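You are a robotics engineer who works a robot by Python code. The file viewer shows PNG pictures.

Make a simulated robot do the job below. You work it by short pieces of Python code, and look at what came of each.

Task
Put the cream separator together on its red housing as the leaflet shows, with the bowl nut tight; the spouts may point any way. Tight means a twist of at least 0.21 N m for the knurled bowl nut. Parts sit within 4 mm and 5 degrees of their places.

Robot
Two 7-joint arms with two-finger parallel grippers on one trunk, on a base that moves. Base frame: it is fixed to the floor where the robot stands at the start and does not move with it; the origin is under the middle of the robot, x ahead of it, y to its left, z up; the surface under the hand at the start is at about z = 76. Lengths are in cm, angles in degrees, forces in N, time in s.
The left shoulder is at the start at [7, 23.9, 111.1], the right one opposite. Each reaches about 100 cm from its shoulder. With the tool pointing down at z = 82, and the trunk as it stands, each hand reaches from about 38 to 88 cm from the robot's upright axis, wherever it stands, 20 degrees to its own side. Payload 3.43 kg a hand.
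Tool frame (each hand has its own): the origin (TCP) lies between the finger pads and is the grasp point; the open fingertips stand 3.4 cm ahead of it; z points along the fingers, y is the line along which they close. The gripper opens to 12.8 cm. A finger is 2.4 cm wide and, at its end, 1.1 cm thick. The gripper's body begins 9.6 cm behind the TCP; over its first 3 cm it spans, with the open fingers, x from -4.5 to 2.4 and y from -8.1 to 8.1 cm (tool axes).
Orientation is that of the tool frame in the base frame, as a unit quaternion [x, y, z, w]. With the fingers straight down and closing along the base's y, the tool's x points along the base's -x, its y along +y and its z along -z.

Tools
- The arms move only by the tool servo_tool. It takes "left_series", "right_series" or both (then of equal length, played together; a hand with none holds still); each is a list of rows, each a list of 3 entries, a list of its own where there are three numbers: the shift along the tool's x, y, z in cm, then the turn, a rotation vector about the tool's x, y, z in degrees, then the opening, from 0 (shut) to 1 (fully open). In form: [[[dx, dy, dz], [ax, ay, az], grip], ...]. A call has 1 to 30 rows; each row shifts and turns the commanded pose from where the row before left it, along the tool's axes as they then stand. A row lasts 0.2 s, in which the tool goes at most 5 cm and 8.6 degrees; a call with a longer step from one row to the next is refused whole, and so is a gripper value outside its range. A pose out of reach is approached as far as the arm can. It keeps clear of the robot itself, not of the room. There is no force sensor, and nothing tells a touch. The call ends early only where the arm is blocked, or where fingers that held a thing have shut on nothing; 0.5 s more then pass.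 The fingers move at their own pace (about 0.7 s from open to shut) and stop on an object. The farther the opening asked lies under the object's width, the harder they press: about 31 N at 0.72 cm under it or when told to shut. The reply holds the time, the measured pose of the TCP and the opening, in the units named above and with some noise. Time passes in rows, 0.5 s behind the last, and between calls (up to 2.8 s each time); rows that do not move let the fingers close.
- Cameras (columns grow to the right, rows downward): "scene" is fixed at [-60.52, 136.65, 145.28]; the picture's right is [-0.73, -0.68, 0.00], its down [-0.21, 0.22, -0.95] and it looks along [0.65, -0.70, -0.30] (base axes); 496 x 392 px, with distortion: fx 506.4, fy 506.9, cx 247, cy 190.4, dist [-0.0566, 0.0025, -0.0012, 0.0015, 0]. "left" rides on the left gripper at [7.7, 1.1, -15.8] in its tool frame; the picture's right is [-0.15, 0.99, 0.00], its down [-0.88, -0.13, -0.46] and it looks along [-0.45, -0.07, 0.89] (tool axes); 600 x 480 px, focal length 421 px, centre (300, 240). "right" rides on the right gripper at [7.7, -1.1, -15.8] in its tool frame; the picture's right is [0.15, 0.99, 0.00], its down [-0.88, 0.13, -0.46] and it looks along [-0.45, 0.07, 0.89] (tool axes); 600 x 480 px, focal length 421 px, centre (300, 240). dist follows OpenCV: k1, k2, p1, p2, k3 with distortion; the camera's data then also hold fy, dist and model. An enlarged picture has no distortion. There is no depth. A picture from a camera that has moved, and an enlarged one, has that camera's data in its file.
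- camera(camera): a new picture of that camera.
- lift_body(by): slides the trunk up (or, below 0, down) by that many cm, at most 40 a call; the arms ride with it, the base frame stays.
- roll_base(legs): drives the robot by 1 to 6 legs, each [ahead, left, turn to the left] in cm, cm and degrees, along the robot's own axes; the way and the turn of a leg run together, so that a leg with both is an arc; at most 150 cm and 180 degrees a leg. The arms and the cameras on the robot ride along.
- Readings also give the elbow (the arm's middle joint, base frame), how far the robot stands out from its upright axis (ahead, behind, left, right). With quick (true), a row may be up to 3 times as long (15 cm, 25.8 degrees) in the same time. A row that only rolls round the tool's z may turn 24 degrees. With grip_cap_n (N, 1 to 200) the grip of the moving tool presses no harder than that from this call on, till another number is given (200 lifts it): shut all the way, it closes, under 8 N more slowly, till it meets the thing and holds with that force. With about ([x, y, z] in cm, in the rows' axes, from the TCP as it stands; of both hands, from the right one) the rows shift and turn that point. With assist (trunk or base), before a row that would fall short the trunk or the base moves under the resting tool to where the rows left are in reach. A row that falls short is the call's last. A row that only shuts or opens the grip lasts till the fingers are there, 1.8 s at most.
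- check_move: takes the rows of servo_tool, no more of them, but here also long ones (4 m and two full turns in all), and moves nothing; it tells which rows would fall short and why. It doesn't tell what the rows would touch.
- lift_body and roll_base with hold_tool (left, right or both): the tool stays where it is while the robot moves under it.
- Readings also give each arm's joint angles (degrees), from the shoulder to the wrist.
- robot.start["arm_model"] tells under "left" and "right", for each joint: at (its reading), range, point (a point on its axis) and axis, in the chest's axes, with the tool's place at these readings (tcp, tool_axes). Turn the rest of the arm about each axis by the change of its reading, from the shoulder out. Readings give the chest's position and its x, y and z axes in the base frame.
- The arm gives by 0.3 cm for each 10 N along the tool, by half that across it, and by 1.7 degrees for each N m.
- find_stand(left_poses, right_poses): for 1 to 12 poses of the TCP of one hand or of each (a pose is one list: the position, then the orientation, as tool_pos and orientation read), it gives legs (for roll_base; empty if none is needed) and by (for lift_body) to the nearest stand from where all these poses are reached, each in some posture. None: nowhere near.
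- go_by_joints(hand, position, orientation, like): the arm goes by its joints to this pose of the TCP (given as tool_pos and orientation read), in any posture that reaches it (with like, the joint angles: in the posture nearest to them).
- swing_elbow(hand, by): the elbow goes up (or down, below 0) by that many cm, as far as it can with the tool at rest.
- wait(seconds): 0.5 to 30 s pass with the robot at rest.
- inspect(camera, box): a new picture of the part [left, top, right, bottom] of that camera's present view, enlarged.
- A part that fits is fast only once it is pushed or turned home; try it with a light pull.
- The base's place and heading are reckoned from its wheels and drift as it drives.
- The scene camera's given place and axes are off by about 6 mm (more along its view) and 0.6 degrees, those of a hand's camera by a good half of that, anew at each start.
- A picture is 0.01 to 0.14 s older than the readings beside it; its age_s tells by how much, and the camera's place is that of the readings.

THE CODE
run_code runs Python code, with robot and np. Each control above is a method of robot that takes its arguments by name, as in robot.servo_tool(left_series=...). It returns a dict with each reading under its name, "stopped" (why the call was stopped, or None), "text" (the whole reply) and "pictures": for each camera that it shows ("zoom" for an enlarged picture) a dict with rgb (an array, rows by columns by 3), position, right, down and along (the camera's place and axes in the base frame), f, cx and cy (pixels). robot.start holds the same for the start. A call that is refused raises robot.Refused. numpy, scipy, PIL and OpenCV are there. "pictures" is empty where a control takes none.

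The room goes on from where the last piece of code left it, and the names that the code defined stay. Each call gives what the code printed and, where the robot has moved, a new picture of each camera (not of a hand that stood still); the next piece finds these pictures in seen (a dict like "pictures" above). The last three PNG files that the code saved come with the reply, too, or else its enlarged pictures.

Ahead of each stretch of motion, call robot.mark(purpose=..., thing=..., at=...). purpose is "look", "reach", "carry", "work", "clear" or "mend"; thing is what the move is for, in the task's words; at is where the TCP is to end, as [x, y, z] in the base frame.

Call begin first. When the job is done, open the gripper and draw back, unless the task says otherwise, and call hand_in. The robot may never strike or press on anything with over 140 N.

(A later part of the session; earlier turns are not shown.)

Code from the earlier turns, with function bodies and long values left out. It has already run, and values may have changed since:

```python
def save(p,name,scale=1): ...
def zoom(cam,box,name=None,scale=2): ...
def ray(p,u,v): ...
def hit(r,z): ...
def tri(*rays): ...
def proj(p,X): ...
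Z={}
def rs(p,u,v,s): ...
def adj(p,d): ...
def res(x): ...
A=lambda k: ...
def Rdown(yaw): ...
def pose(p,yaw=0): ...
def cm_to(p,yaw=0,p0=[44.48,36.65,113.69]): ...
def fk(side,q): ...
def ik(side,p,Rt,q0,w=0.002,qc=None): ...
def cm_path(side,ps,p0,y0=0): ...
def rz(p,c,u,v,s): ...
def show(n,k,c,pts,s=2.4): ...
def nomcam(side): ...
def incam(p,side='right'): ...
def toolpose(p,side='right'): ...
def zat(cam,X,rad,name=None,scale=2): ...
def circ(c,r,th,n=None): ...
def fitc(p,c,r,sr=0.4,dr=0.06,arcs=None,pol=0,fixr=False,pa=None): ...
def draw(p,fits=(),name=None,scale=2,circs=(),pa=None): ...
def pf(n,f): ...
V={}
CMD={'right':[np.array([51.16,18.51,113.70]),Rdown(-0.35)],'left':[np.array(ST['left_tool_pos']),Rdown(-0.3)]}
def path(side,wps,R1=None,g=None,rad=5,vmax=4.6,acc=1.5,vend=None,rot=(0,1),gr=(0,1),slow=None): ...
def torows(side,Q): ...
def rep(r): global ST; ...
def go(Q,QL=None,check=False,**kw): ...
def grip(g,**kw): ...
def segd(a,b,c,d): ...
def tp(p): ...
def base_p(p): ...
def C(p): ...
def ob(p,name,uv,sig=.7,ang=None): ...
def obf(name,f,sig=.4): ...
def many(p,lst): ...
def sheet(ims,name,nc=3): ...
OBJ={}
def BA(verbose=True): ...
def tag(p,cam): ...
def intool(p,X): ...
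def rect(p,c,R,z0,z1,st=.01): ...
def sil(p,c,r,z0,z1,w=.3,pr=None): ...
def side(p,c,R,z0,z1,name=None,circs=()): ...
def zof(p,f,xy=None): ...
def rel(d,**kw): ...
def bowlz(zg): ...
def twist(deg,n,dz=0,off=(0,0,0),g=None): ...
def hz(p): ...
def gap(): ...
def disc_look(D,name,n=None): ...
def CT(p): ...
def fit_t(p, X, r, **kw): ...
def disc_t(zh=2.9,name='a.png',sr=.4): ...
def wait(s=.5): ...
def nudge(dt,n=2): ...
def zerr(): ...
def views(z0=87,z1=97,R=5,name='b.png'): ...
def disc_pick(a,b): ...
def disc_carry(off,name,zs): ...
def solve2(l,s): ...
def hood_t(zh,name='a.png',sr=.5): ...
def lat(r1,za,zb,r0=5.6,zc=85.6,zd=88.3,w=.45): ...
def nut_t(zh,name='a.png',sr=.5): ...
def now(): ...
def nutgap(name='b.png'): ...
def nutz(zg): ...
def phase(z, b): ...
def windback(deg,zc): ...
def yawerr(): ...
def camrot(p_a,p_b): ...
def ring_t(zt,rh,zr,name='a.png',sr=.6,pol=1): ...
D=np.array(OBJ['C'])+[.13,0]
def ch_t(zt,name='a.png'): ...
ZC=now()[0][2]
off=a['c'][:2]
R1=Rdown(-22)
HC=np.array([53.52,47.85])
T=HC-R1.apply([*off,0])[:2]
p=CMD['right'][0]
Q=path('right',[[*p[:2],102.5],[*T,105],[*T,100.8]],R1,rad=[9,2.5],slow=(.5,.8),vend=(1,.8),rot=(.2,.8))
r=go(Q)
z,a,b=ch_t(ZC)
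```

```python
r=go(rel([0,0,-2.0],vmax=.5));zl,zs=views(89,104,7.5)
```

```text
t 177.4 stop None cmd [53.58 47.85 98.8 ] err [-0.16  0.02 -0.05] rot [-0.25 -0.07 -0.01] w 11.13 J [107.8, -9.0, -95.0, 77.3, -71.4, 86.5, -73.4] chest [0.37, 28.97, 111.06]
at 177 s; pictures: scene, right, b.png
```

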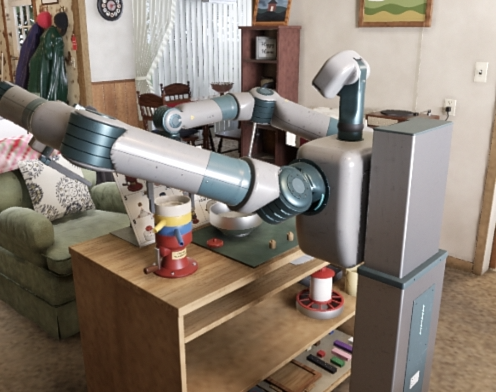

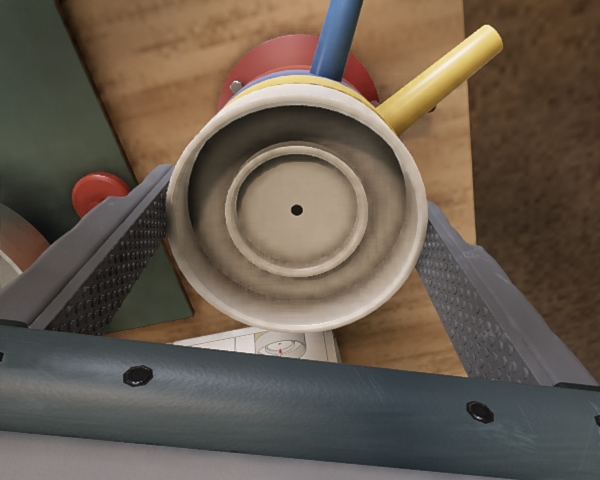

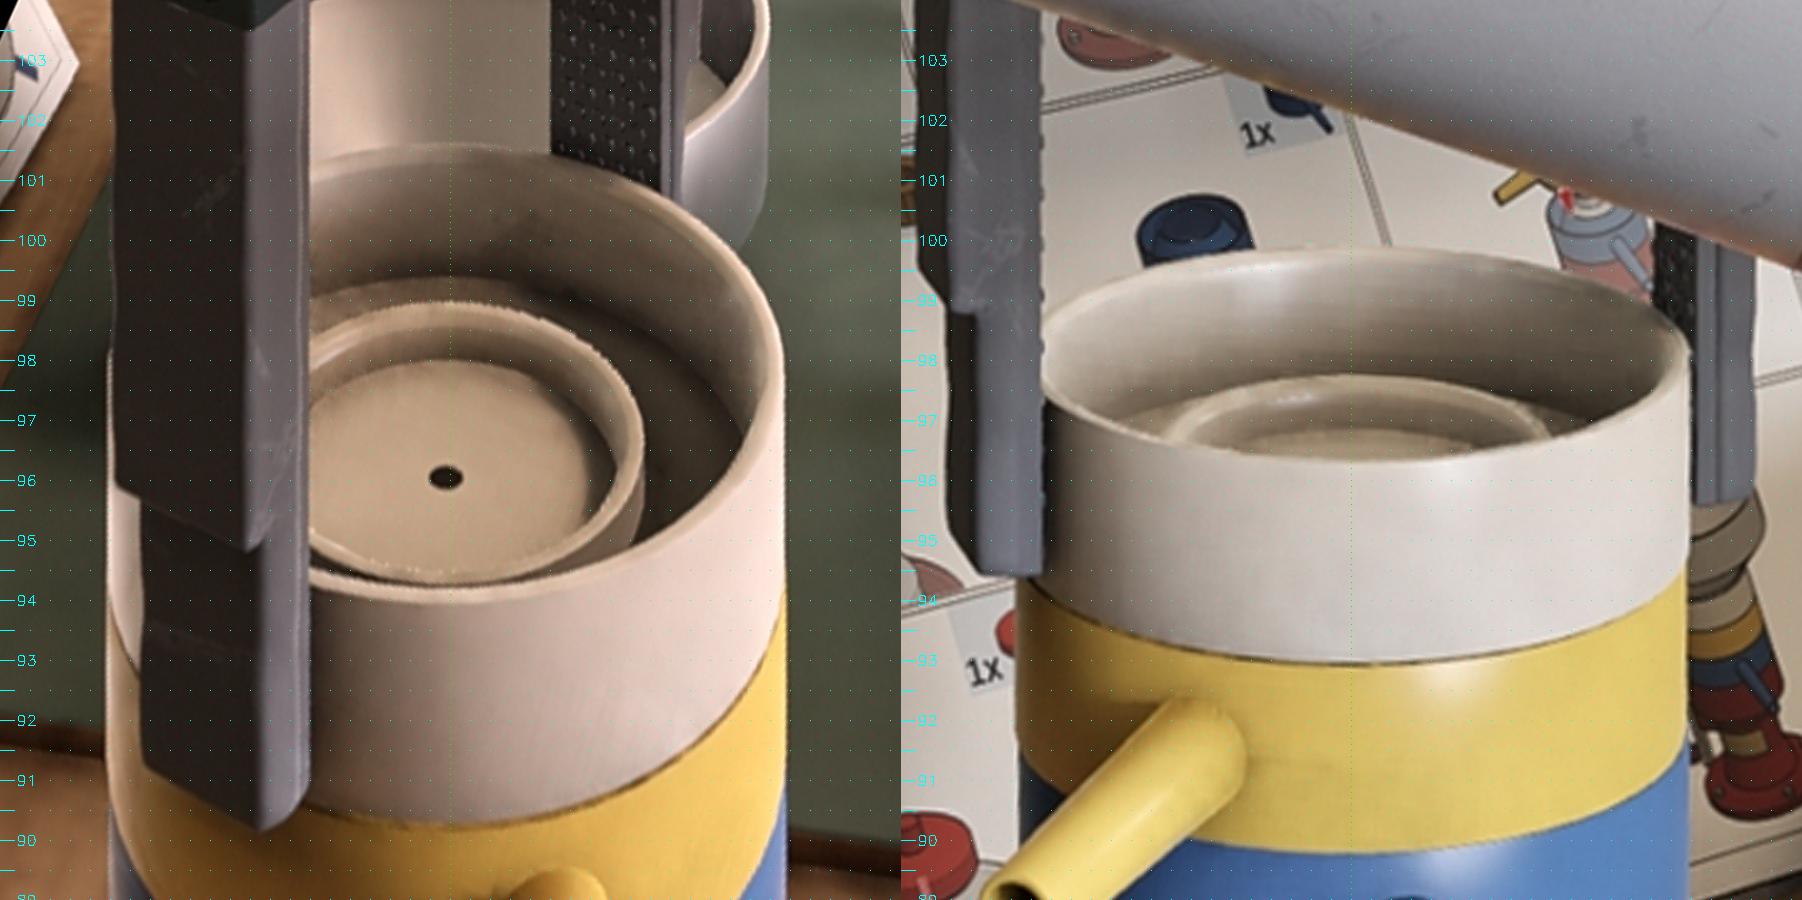

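```python
robot.mark(purpose='clear',thing='float chamber',at=[53.6,47.9,105])
r=grip(1)
D=np.array(OBJ['F'])+[.12,-.03]
robot.mark(purpose='reach',thing='red float',at=[*map(float,D),81.8])
Q=path('right',[[*CMD['right'][0][:2],106],[*D,104.5],[*D,83.7]],Rdown(-22),g=3/12.8,rad=[3,7],vend=(.8,.8),gr=(.16,.6))
assert go(Q,check=True);r=go(Q)
def fl_t(zt,name='a.png'):
    z=tag(zoom('right',[210,120,390,264]),'r')
    b=fit_t(z,[0,0,zt-78.0],2.76,sr=.6,dr=.05,arcs=[(110,250)]);a=fit_t(z,[*b['c'][:2],zt-79.28],.64,sr=.3,dr=.03)
    print('knob',a['c'],round(a['r'],3),round(a['inl'],2),'outer',b['c'],round(b['r'],3),round(b['inl'],2));draw(z,[a,b],name);return z,a,b
z,a,b=fl_t(now()[0][2]);zl,zs=views(89,104,7.5)
```

```text
t 178.3 stop None cmd [53.58 47.85 98.8 ] err [-0.05  0.01 -0.27] rot [0.07 0.34 0.1 ] w 12.82 J [107.5, -8.9, -95.0, 77.2, -71.3, 86.5, -73.7] chest [0.36, 28.97, 111.05]
14 every row is in reach
t 181.5 stop None cmd [56.01 28.43 83.7 ] err [-0.08  0.07  0.01] rot [-0.07  0.25  0.21] w 2.98 J [96.2, 15.6, -103.8, 100.5, -86.2, 77.0, -74.7] chest [0.34, 28.97, 111.02]
knob [ 0.022 -0.02   4.316] 0.614 0.7 outer [ 0.007 -0.006  5.596] 2.723 0.64
at 181 s; pictures: scene, right, a.png, b.png
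```

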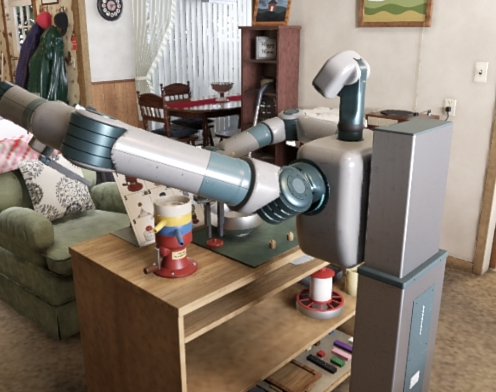

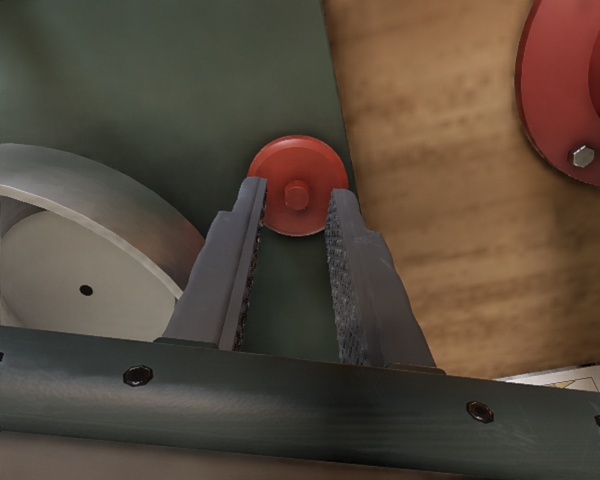

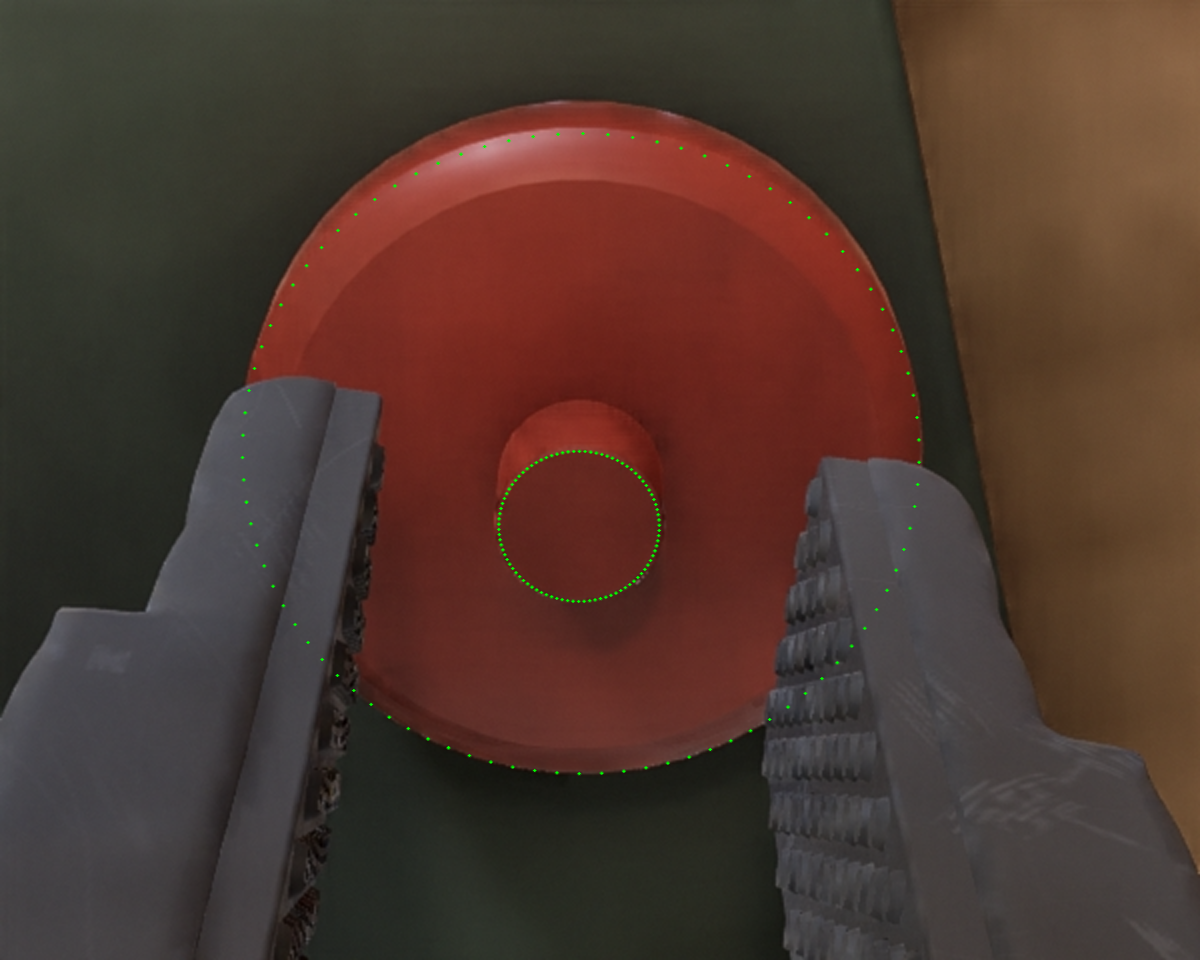

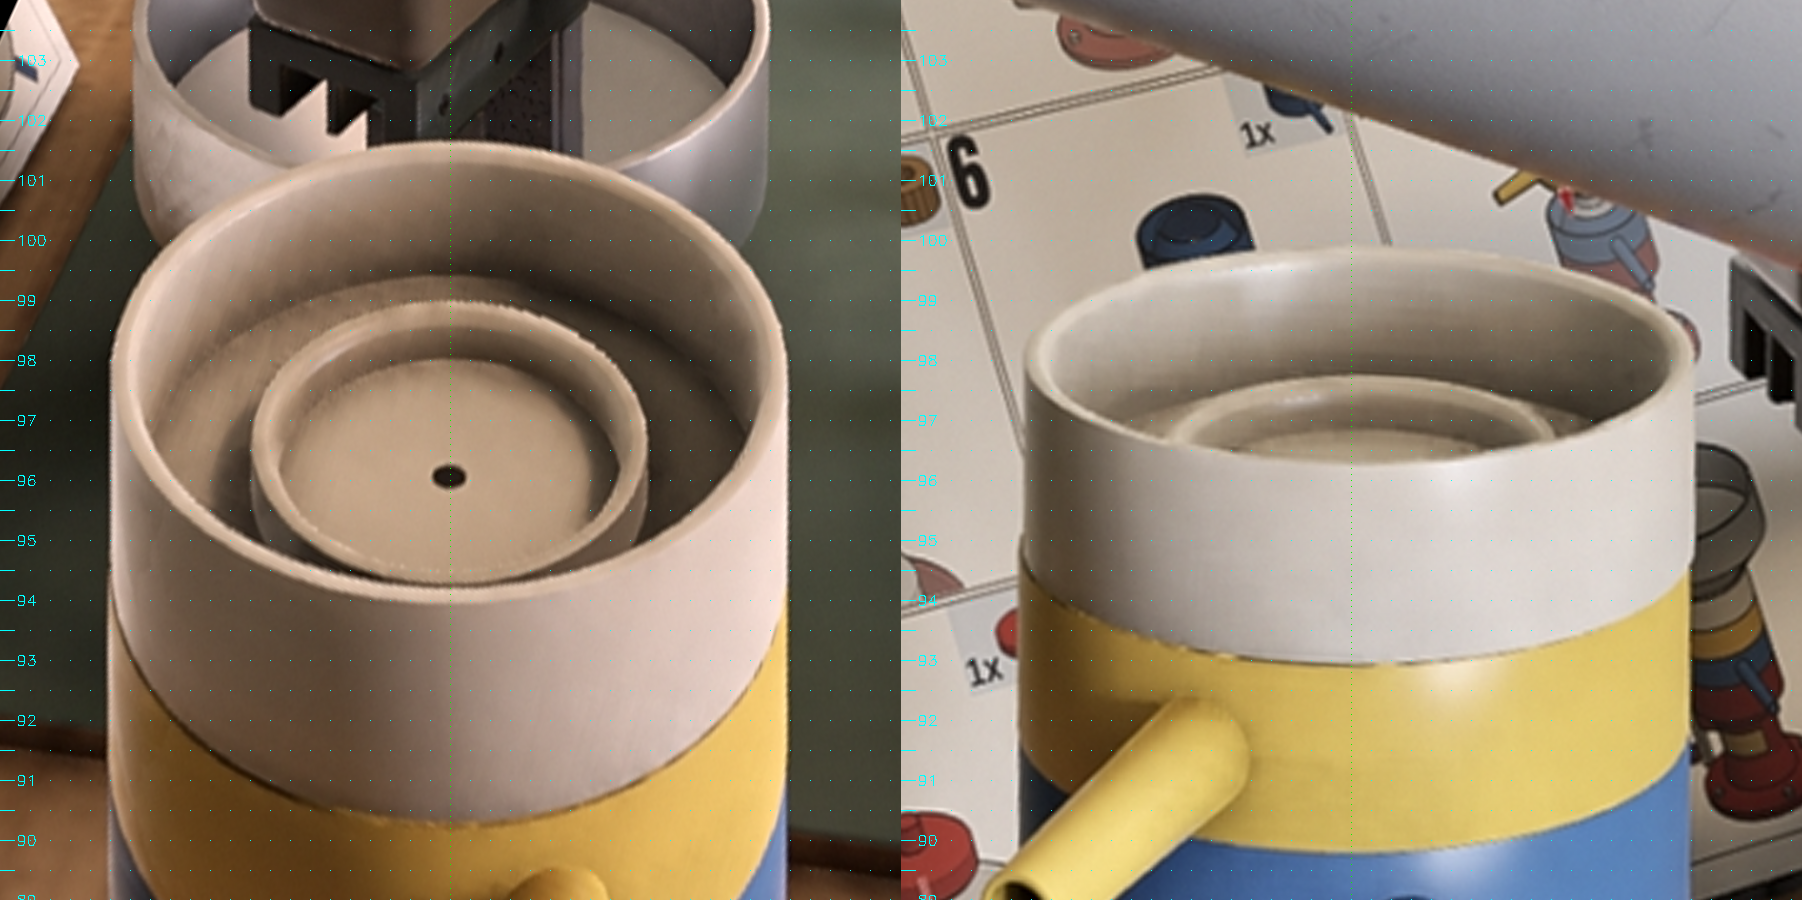

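```python
r=go(rel([0,0,-1.83],vmax=.9));r=grip(0);assert 1.0<r['right_width']<1.45
ZF=now()[0][2];z,a,b=fl_t(ZF,None)
off=a['c'][:2];R1=Rdown(-22);HC=np.array([53.49,47.74]);T=HC-R1.apply([*off,0])[:2];p=CMD['right'][0]
robot.mark(purpose='carry',thing='red float',at=[float(T[0]),float(T[1]),100.9])
Q=path('right',[[*p[:2],105],[*T,106.2],[*T,102.7]],R1,rad=[7,2.2],slow=(.5,.8),vend=(1,.8))
assert go(Q,check=True);r=go(Q)
z,a,b=fl_t(ZF);zl,zs=views(93,103,6)
```

```text
t 182.4 stop None cmd [56.01 28.43 81.87] err [-0.13  0.25 -0.2 ] rot [-0.07  0.25  0.21] w 2.98 J [94.6, 15.4, -104.7, 100.2, -87.9, 75.9, -74.5] chest [0.35, 28.97, 111.02]
t 183.0 stop None cmd [56.01 28.43 81.87] err [-0.11  0.27 -0.21] rot [-0.05  0.36  0.21] w 1.11 J [94.6, 15.4, -104.7, 100.1, -87.8, 76.0, -74.6] chest [0.34, 28.97, 111.02]
knob [0.03  0.012 2.396] 0.616 0.5 outer [ 0.05  -0.004  3.676] 2.769 0.36
14 every row is in reach
t 186.3 stop None cmd [ 53.51  47.72 102.7 ] err [-0.07 -0.03 -0.23] rot [-0.07  0.25  0.21] w 1.11 J [110.7, -8.8, -93.2, 75.4, -68.5, 89.1, -75.0] chest [0.25, 29.02, 110.99]
knob [0.011 0.006 2.396] 0.626 0.5 outer [ 0.025 -0.045  3.676] 2.753 0.36
at 186 s; pictures: scene, right, a.png, b.png
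```

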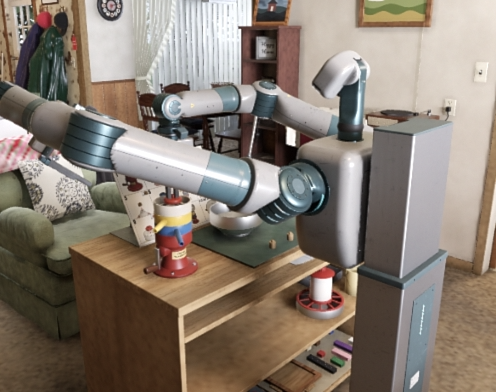

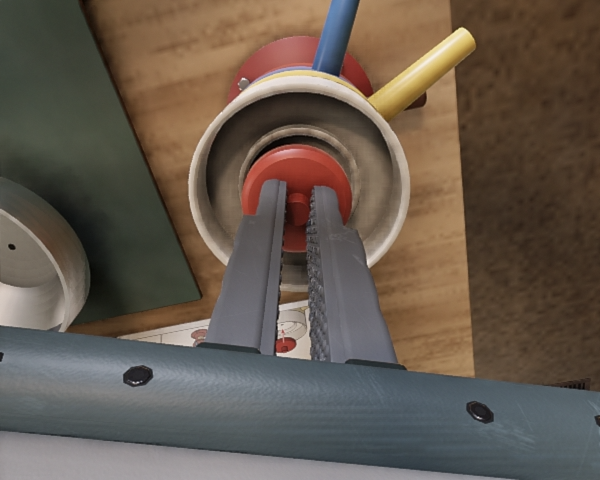

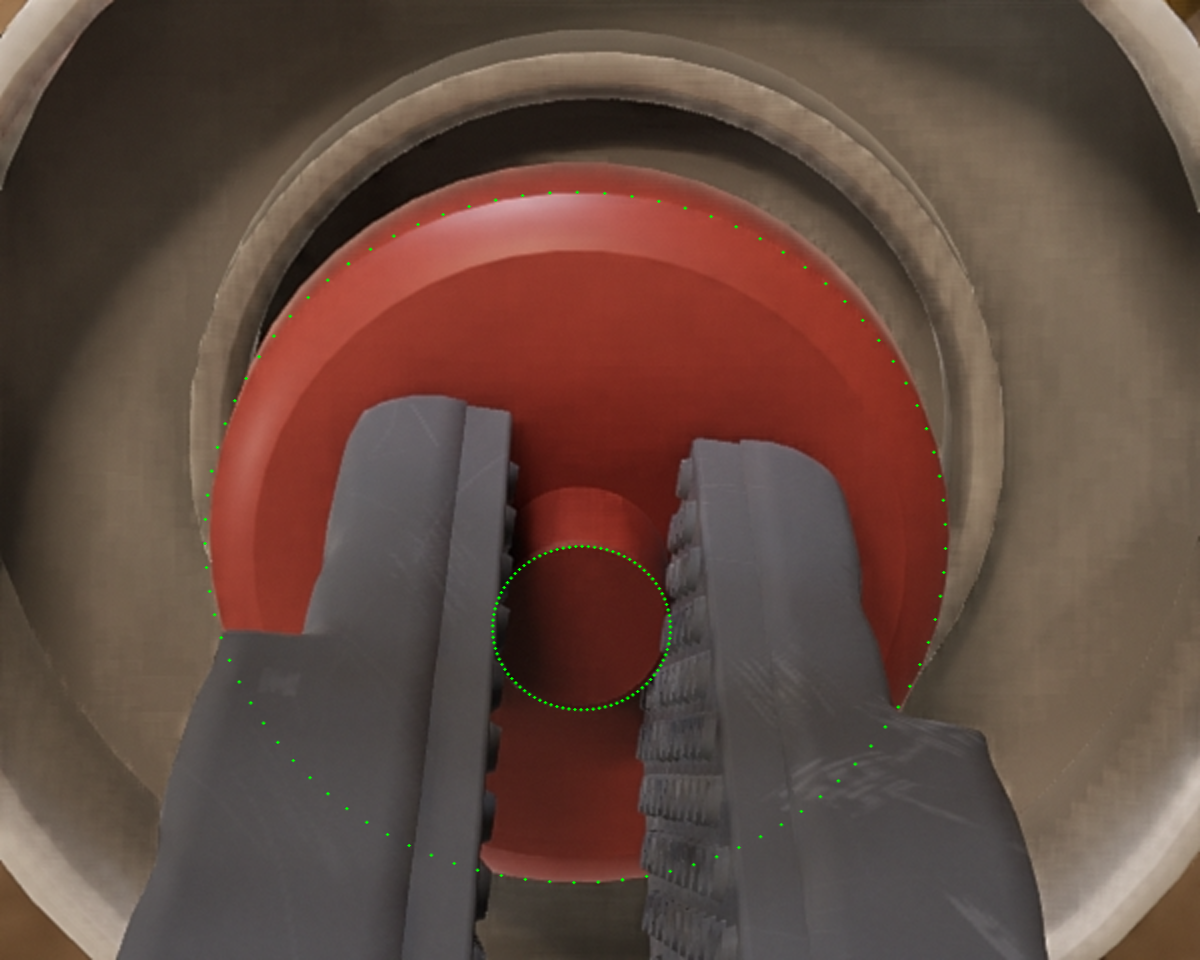

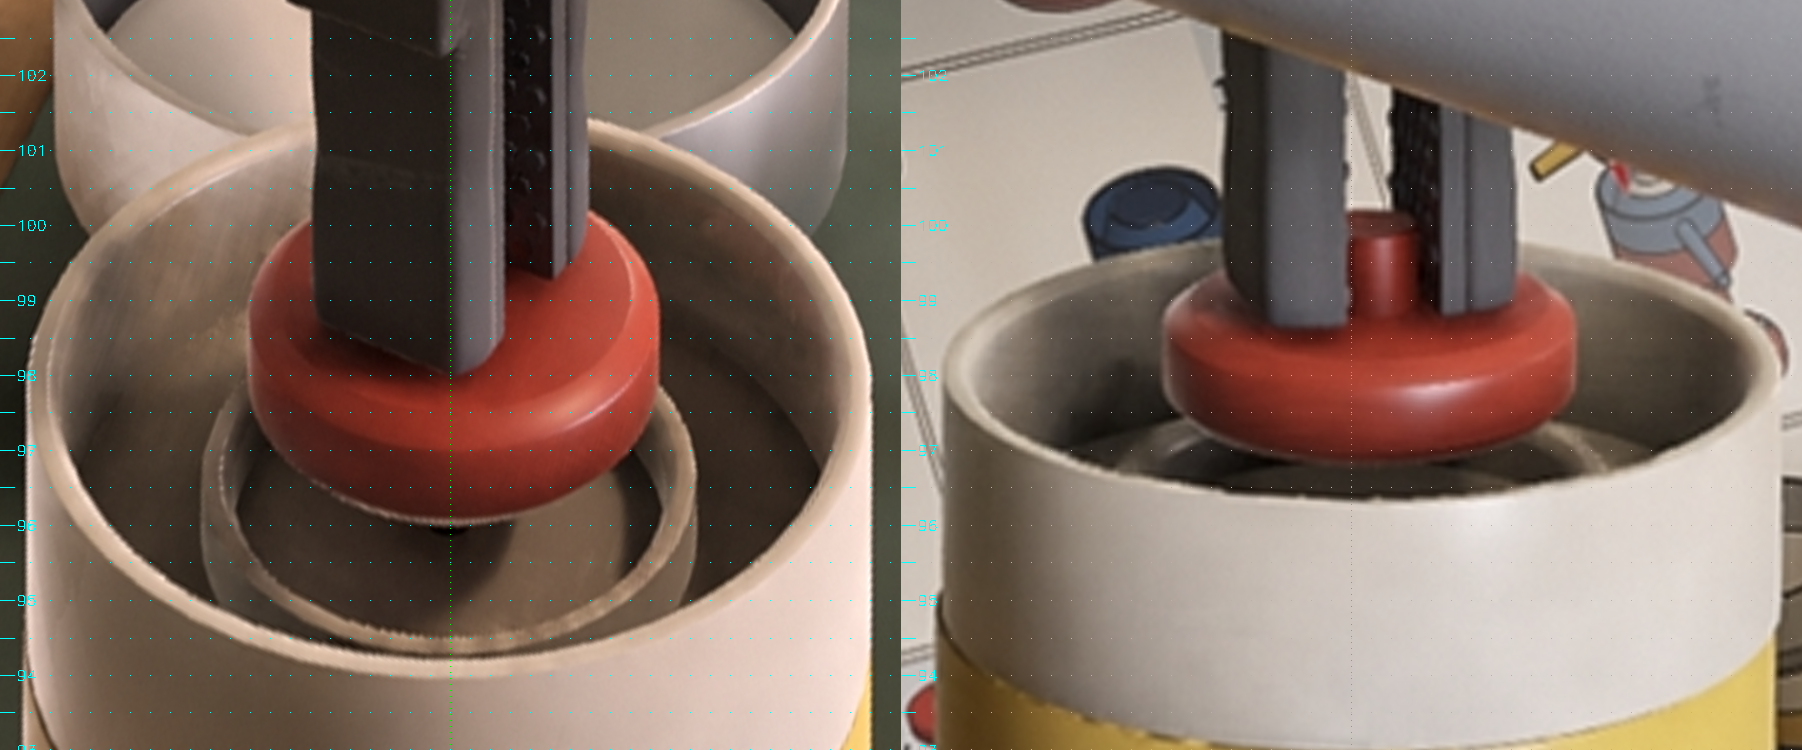

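```python
e=solve2(.087,.127);p=CMD['right'][0]
r=go(path('right',[p+[-e[0],-e[1],-.4],p+[-e[0],-e[1],-1.88]],vmax=.5,rad=.2))
z,a,b=fl_t(ZF);zl,zs=views(93,103,6)
side(Z['s_a'],OBJ['T'],10.5,73,90,'c.png');
```

```text
t 187.4 stop None cmd [ 53.58  47.82 100.82] err [-0.04  0.14 -0.15] rot [-0.05  0.36  0.21] w 1.11 J [109.3, -8.9, -94.0, 76.1, -69.6, 87.8, -74.5] chest [0.24, 29.01, 111.0]
knob [ 0.024 -0.012  2.396] 0.609 0.49 outer [ 0.037 -0.042  3.676] 2.763 0.4
at 187 s; pictures: scene, right, a.png, b.png, c.png
```

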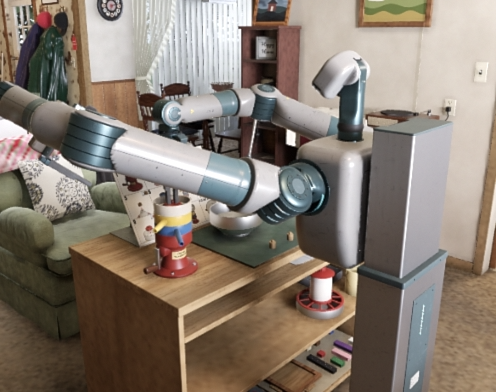

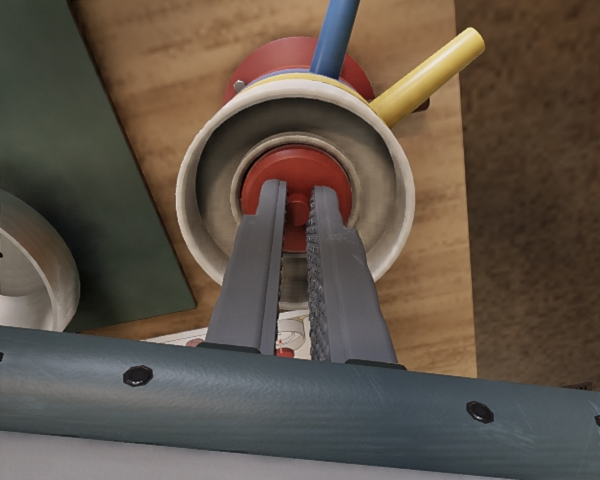

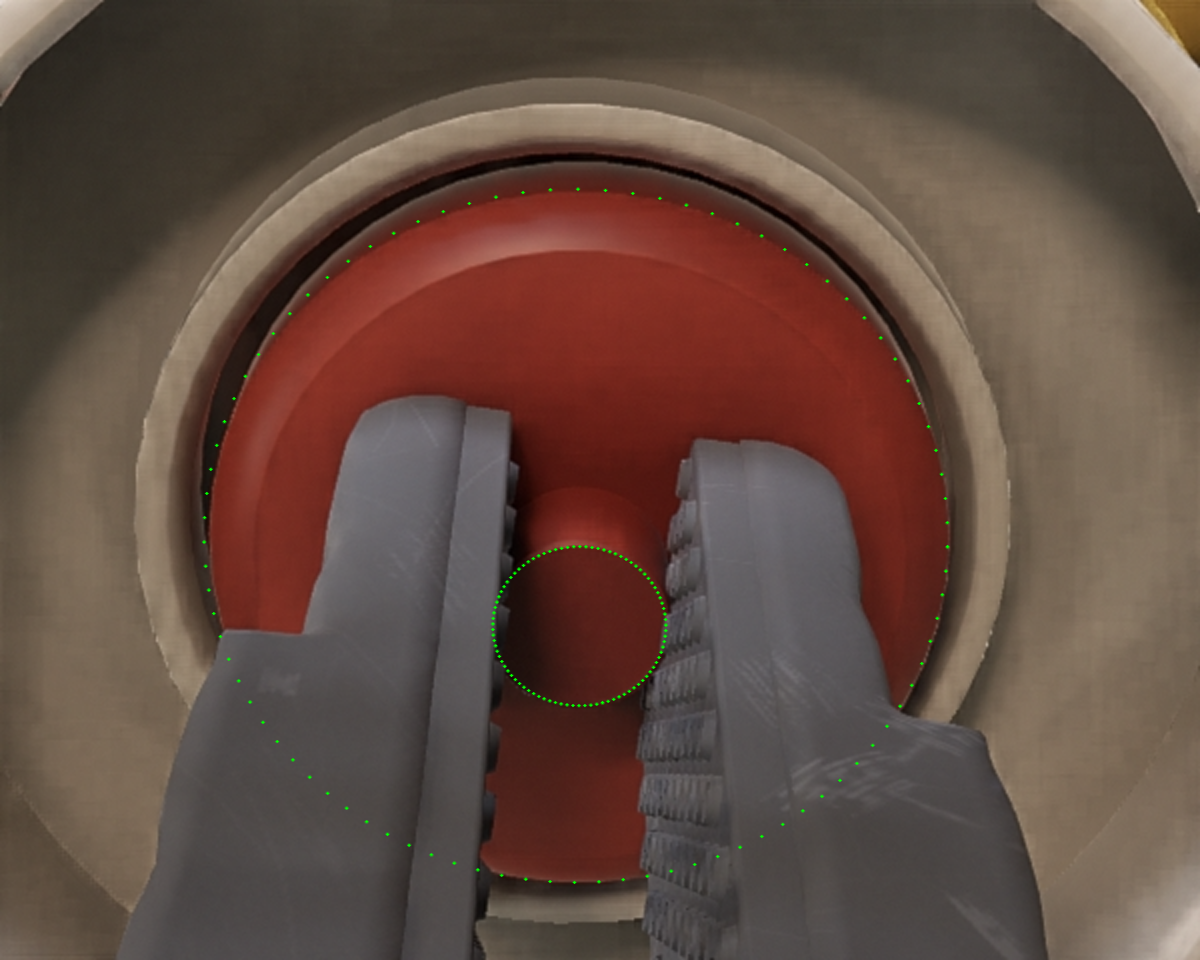

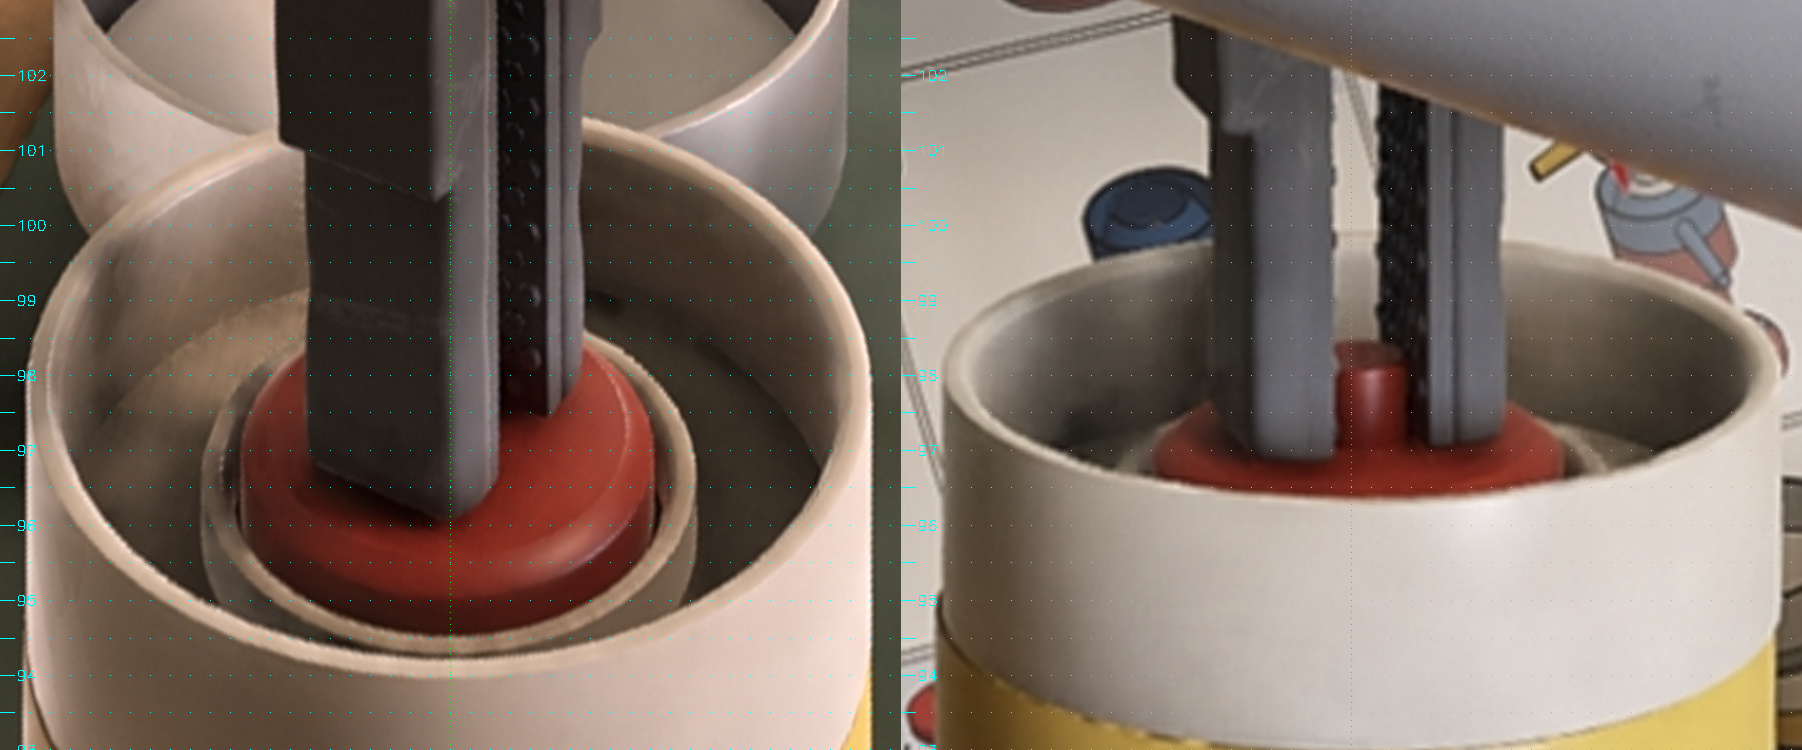

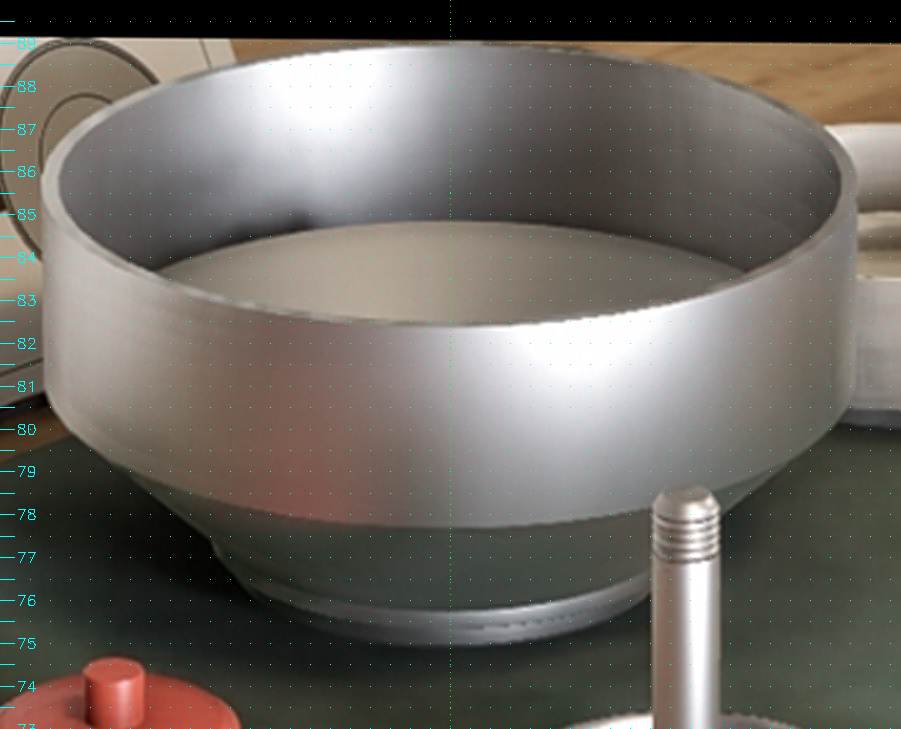

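```python
robot.mark(purpose='clear',thing='red float',at=[53.6,47.8,105])
r=grip(3/12.8)
R1=Rdown(-22);D=np.array(OBJ['T'])+[.1,-.08]-R1.apply([0,9.33,0])[:2]
robot.mark(purpose='reach',thing='milk tank',at=[*map(float,D),85.4])
Q=path('right',[[*CMD['right'][0][:2],106],[*D,102],[*D,90.4]],R1,rad=[3,7],vend=(.8,.8))
assert go(Q,check=True);r=go(Q)
def tank_t(zt,name='a.png',sr=.6):
    z=tag(zoom('right',[240,70,600,358]),'r')
    b=fit_t(z,[0,9.33,zt-85.88],9.54,sr=sr,dr=.05,pol=-1,arcs=[(290,370),(215,255)]);a=fit_t(z,[*b['c'][:2],zt-78.45],.377,sr=1,dr=.03,pol=1)
    print('hole',a['c'],round(a['r'],3),round(a['inl'],2),'rim',b['c'],round(b['r'],3),round(b['inl'],2));draw(z,[a,b],name);return z,a,b
z,a,b=tank_t(now()[0][2]);zl,zs=views(93,103,6)
```

```text
t 187.9 stop None cmd [ 53.58  47.82 100.82] err [-0.17 -0.02 -0.16] rot [0.07 0.34 0.21] w 2.95 J [109.3, -8.9, -94.1, 76.3, -69.7, 87.7, -74.4] chest [0.24, 29.01, 111.0]
16 every row is in reach
t 191.6 stop None cmd [55.57  6.16 90.4 ] err [-0.17  0.02 -0.17] rot [-0.2   0.16  0.21] w 2.95 J [100.9, 44.9, -100.0, 112.9, -84.0, 85.0, -91.4] chest [0.34, 28.8, 111.06]
hole [-0.074  9.476 11.73 ] 0.38 1.0 rim [-0.072  9.457  4.3  ] 9.537 0.5
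at 192 s; pictures: scene, right, a.png, b.png
```

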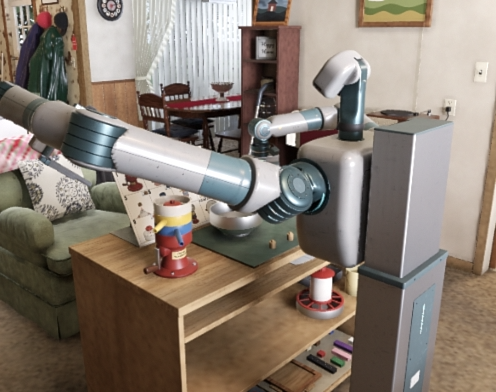

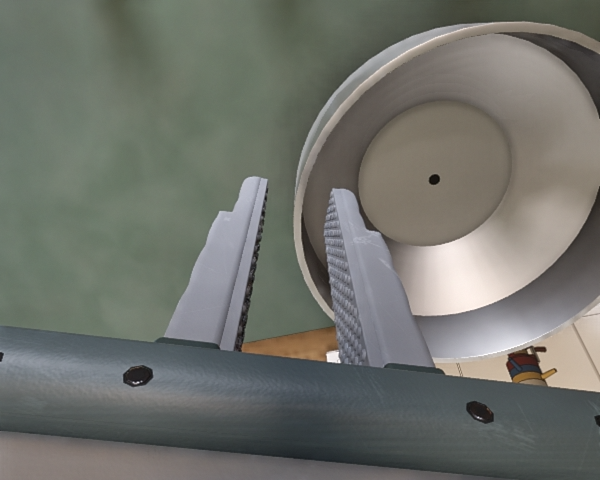

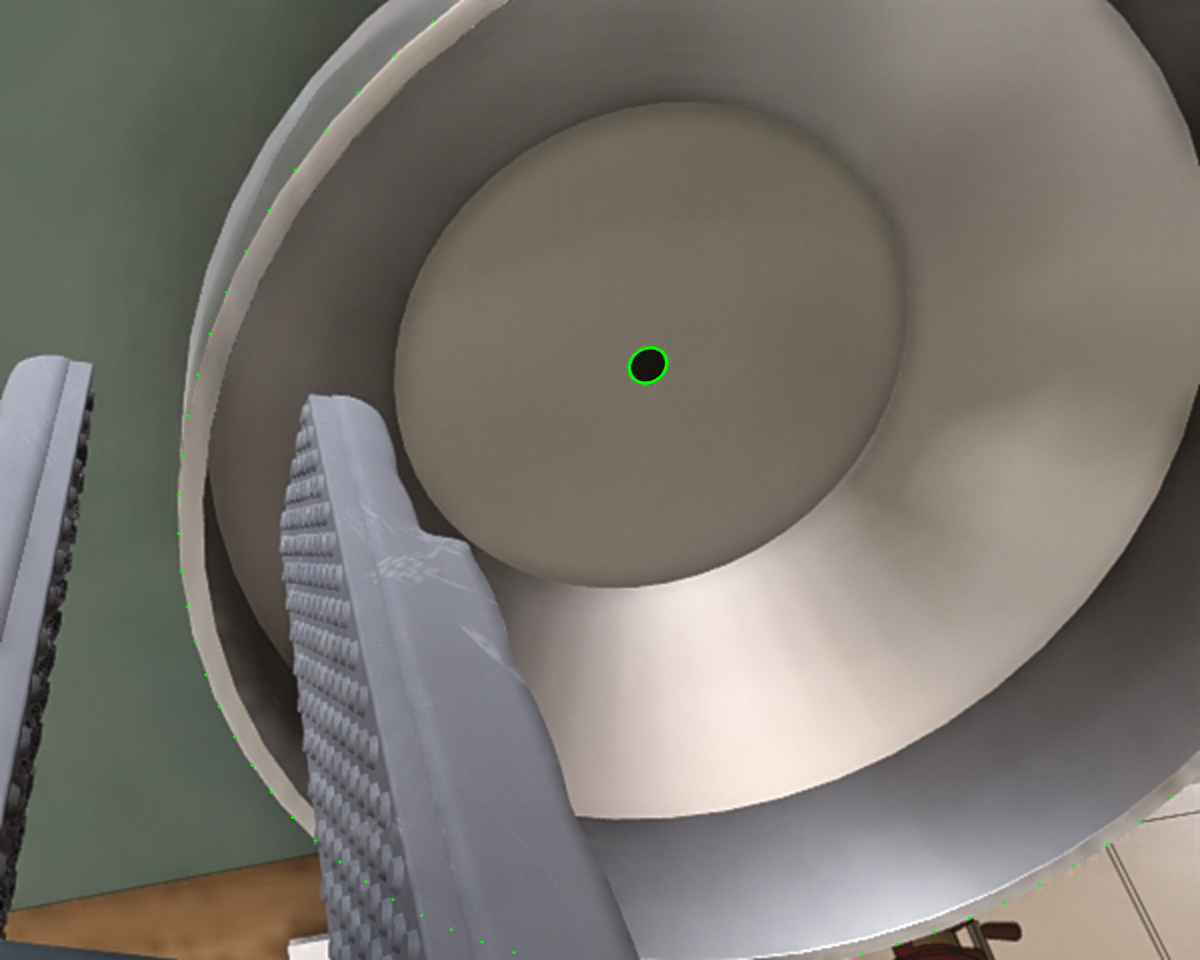

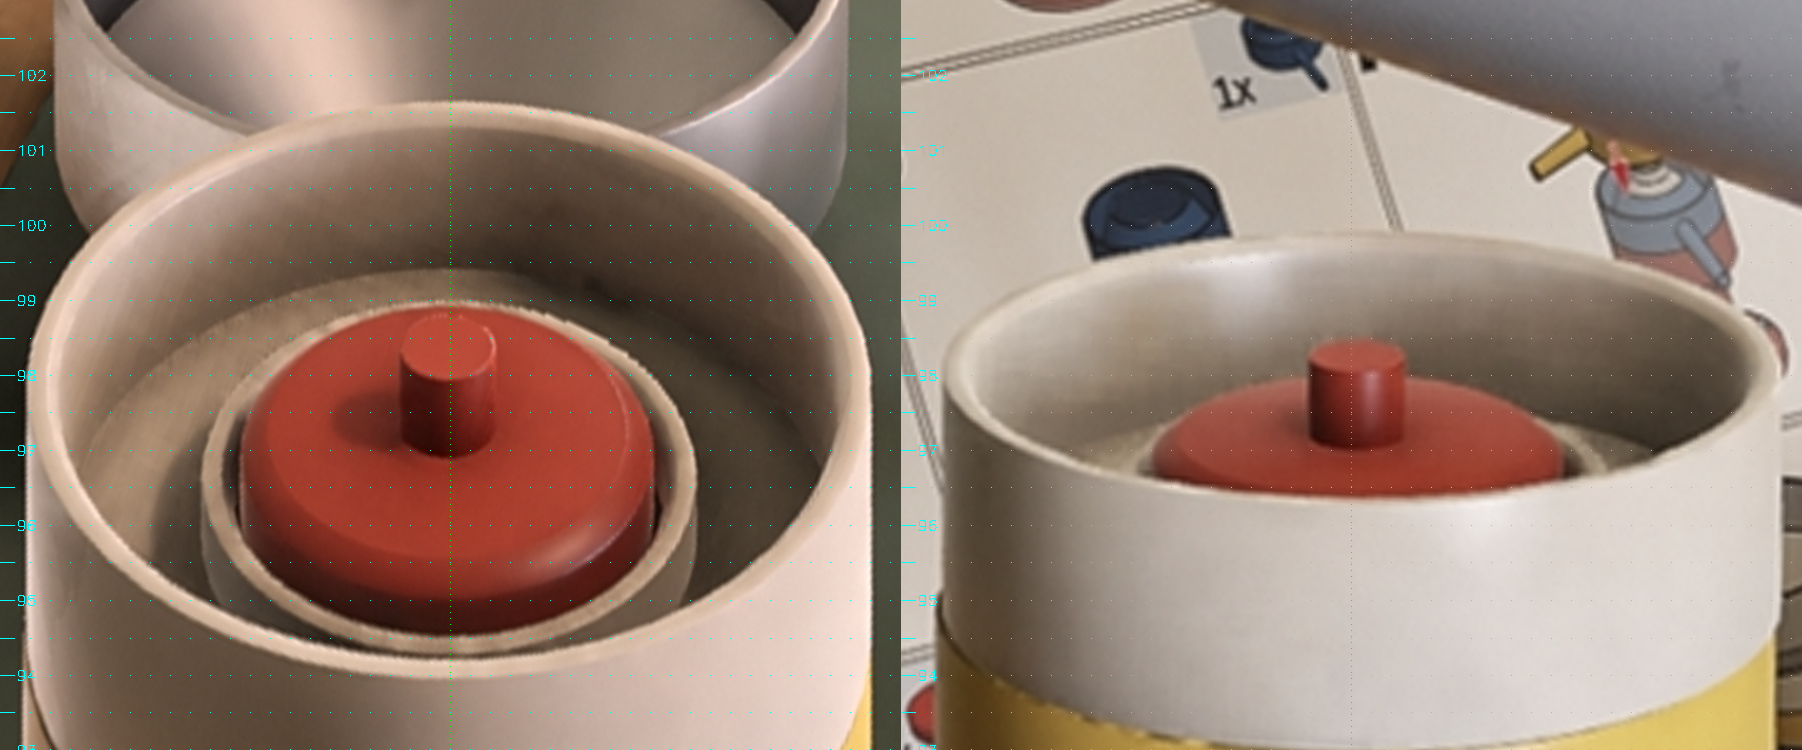

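```python
r=go(rel(CMD['right'][1].apply([-.04,.12,4.85]),vmax=1.6));r=grip(0);assert .1<r['right_width']<.8
ZT=now()[0][2]
def tank_t2(name='a.png'):
    z=tag(zoom('right',[200,20,600,340]),'r')
    a=fit_t(z,[0,9.33,ZT-78.45],.377,sr=1.2,dr=.03,pol=1);b=fit_t(z,[0,9.3,ZT-85.88],9.54,sr=.4,fixr=True,pol=-1,arcs=[(290,365)])
    print('hole',a['c'],round(a['r'],3),round(a['inl'],2),'rim',b['c'],round(b['inl'],2));draw(z,[a,b],name);return z,a,b
z0,a0,b0=tank_t2('c.png')
robot.mark(purpose='carry',thing='milk tank',at=[50.0,39.1,106.1])
r=go(rel([0,0,3],vmax=1));z,a,b=tank_t2()
```

```text
t 193.0 stop None cmd [55.65  6.25 85.55] err [-0.22  0.04 -0.1 ] rot [-0.22  0.04  0.21] w 2.95 J [97.4, 44.5, -102.9, 112.9, -88.3, 80.9, -90.9] chest [0.38, 28.9, 111.06]
t 194.0 stop None cmd [55.65  6.25 85.55] err [-0.2   0.05 -0.05] rot [ 0.22 -0.04  0.21] w 0.41 J [97.4, 44.7, -102.8, 112.9, -88.3, 80.6, -91.1] chest [0.36, 28.9, 111.06]
hole [-0.001  9.207  7.006] 0.379 1.0 rim [-0.008  9.32  -0.424] 0.71
t 195.3 stop None cmd [55.65  6.25 88.55] err [-0.15 -0.06 -0.13] rot [-0.18  0.27  0.1 ] w 0.41 J [99.7, 44.7, -101.3, 112.7, -85.4, 83.4, -91.5] chest [0.4, 28.9, 111.06]
hole [0.002 9.164 7.006] 0.379 1.0 rim [-0.013  9.33  -0.424] 0.71
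at 195 s; pictures: scene, right, c.png, a.png
```

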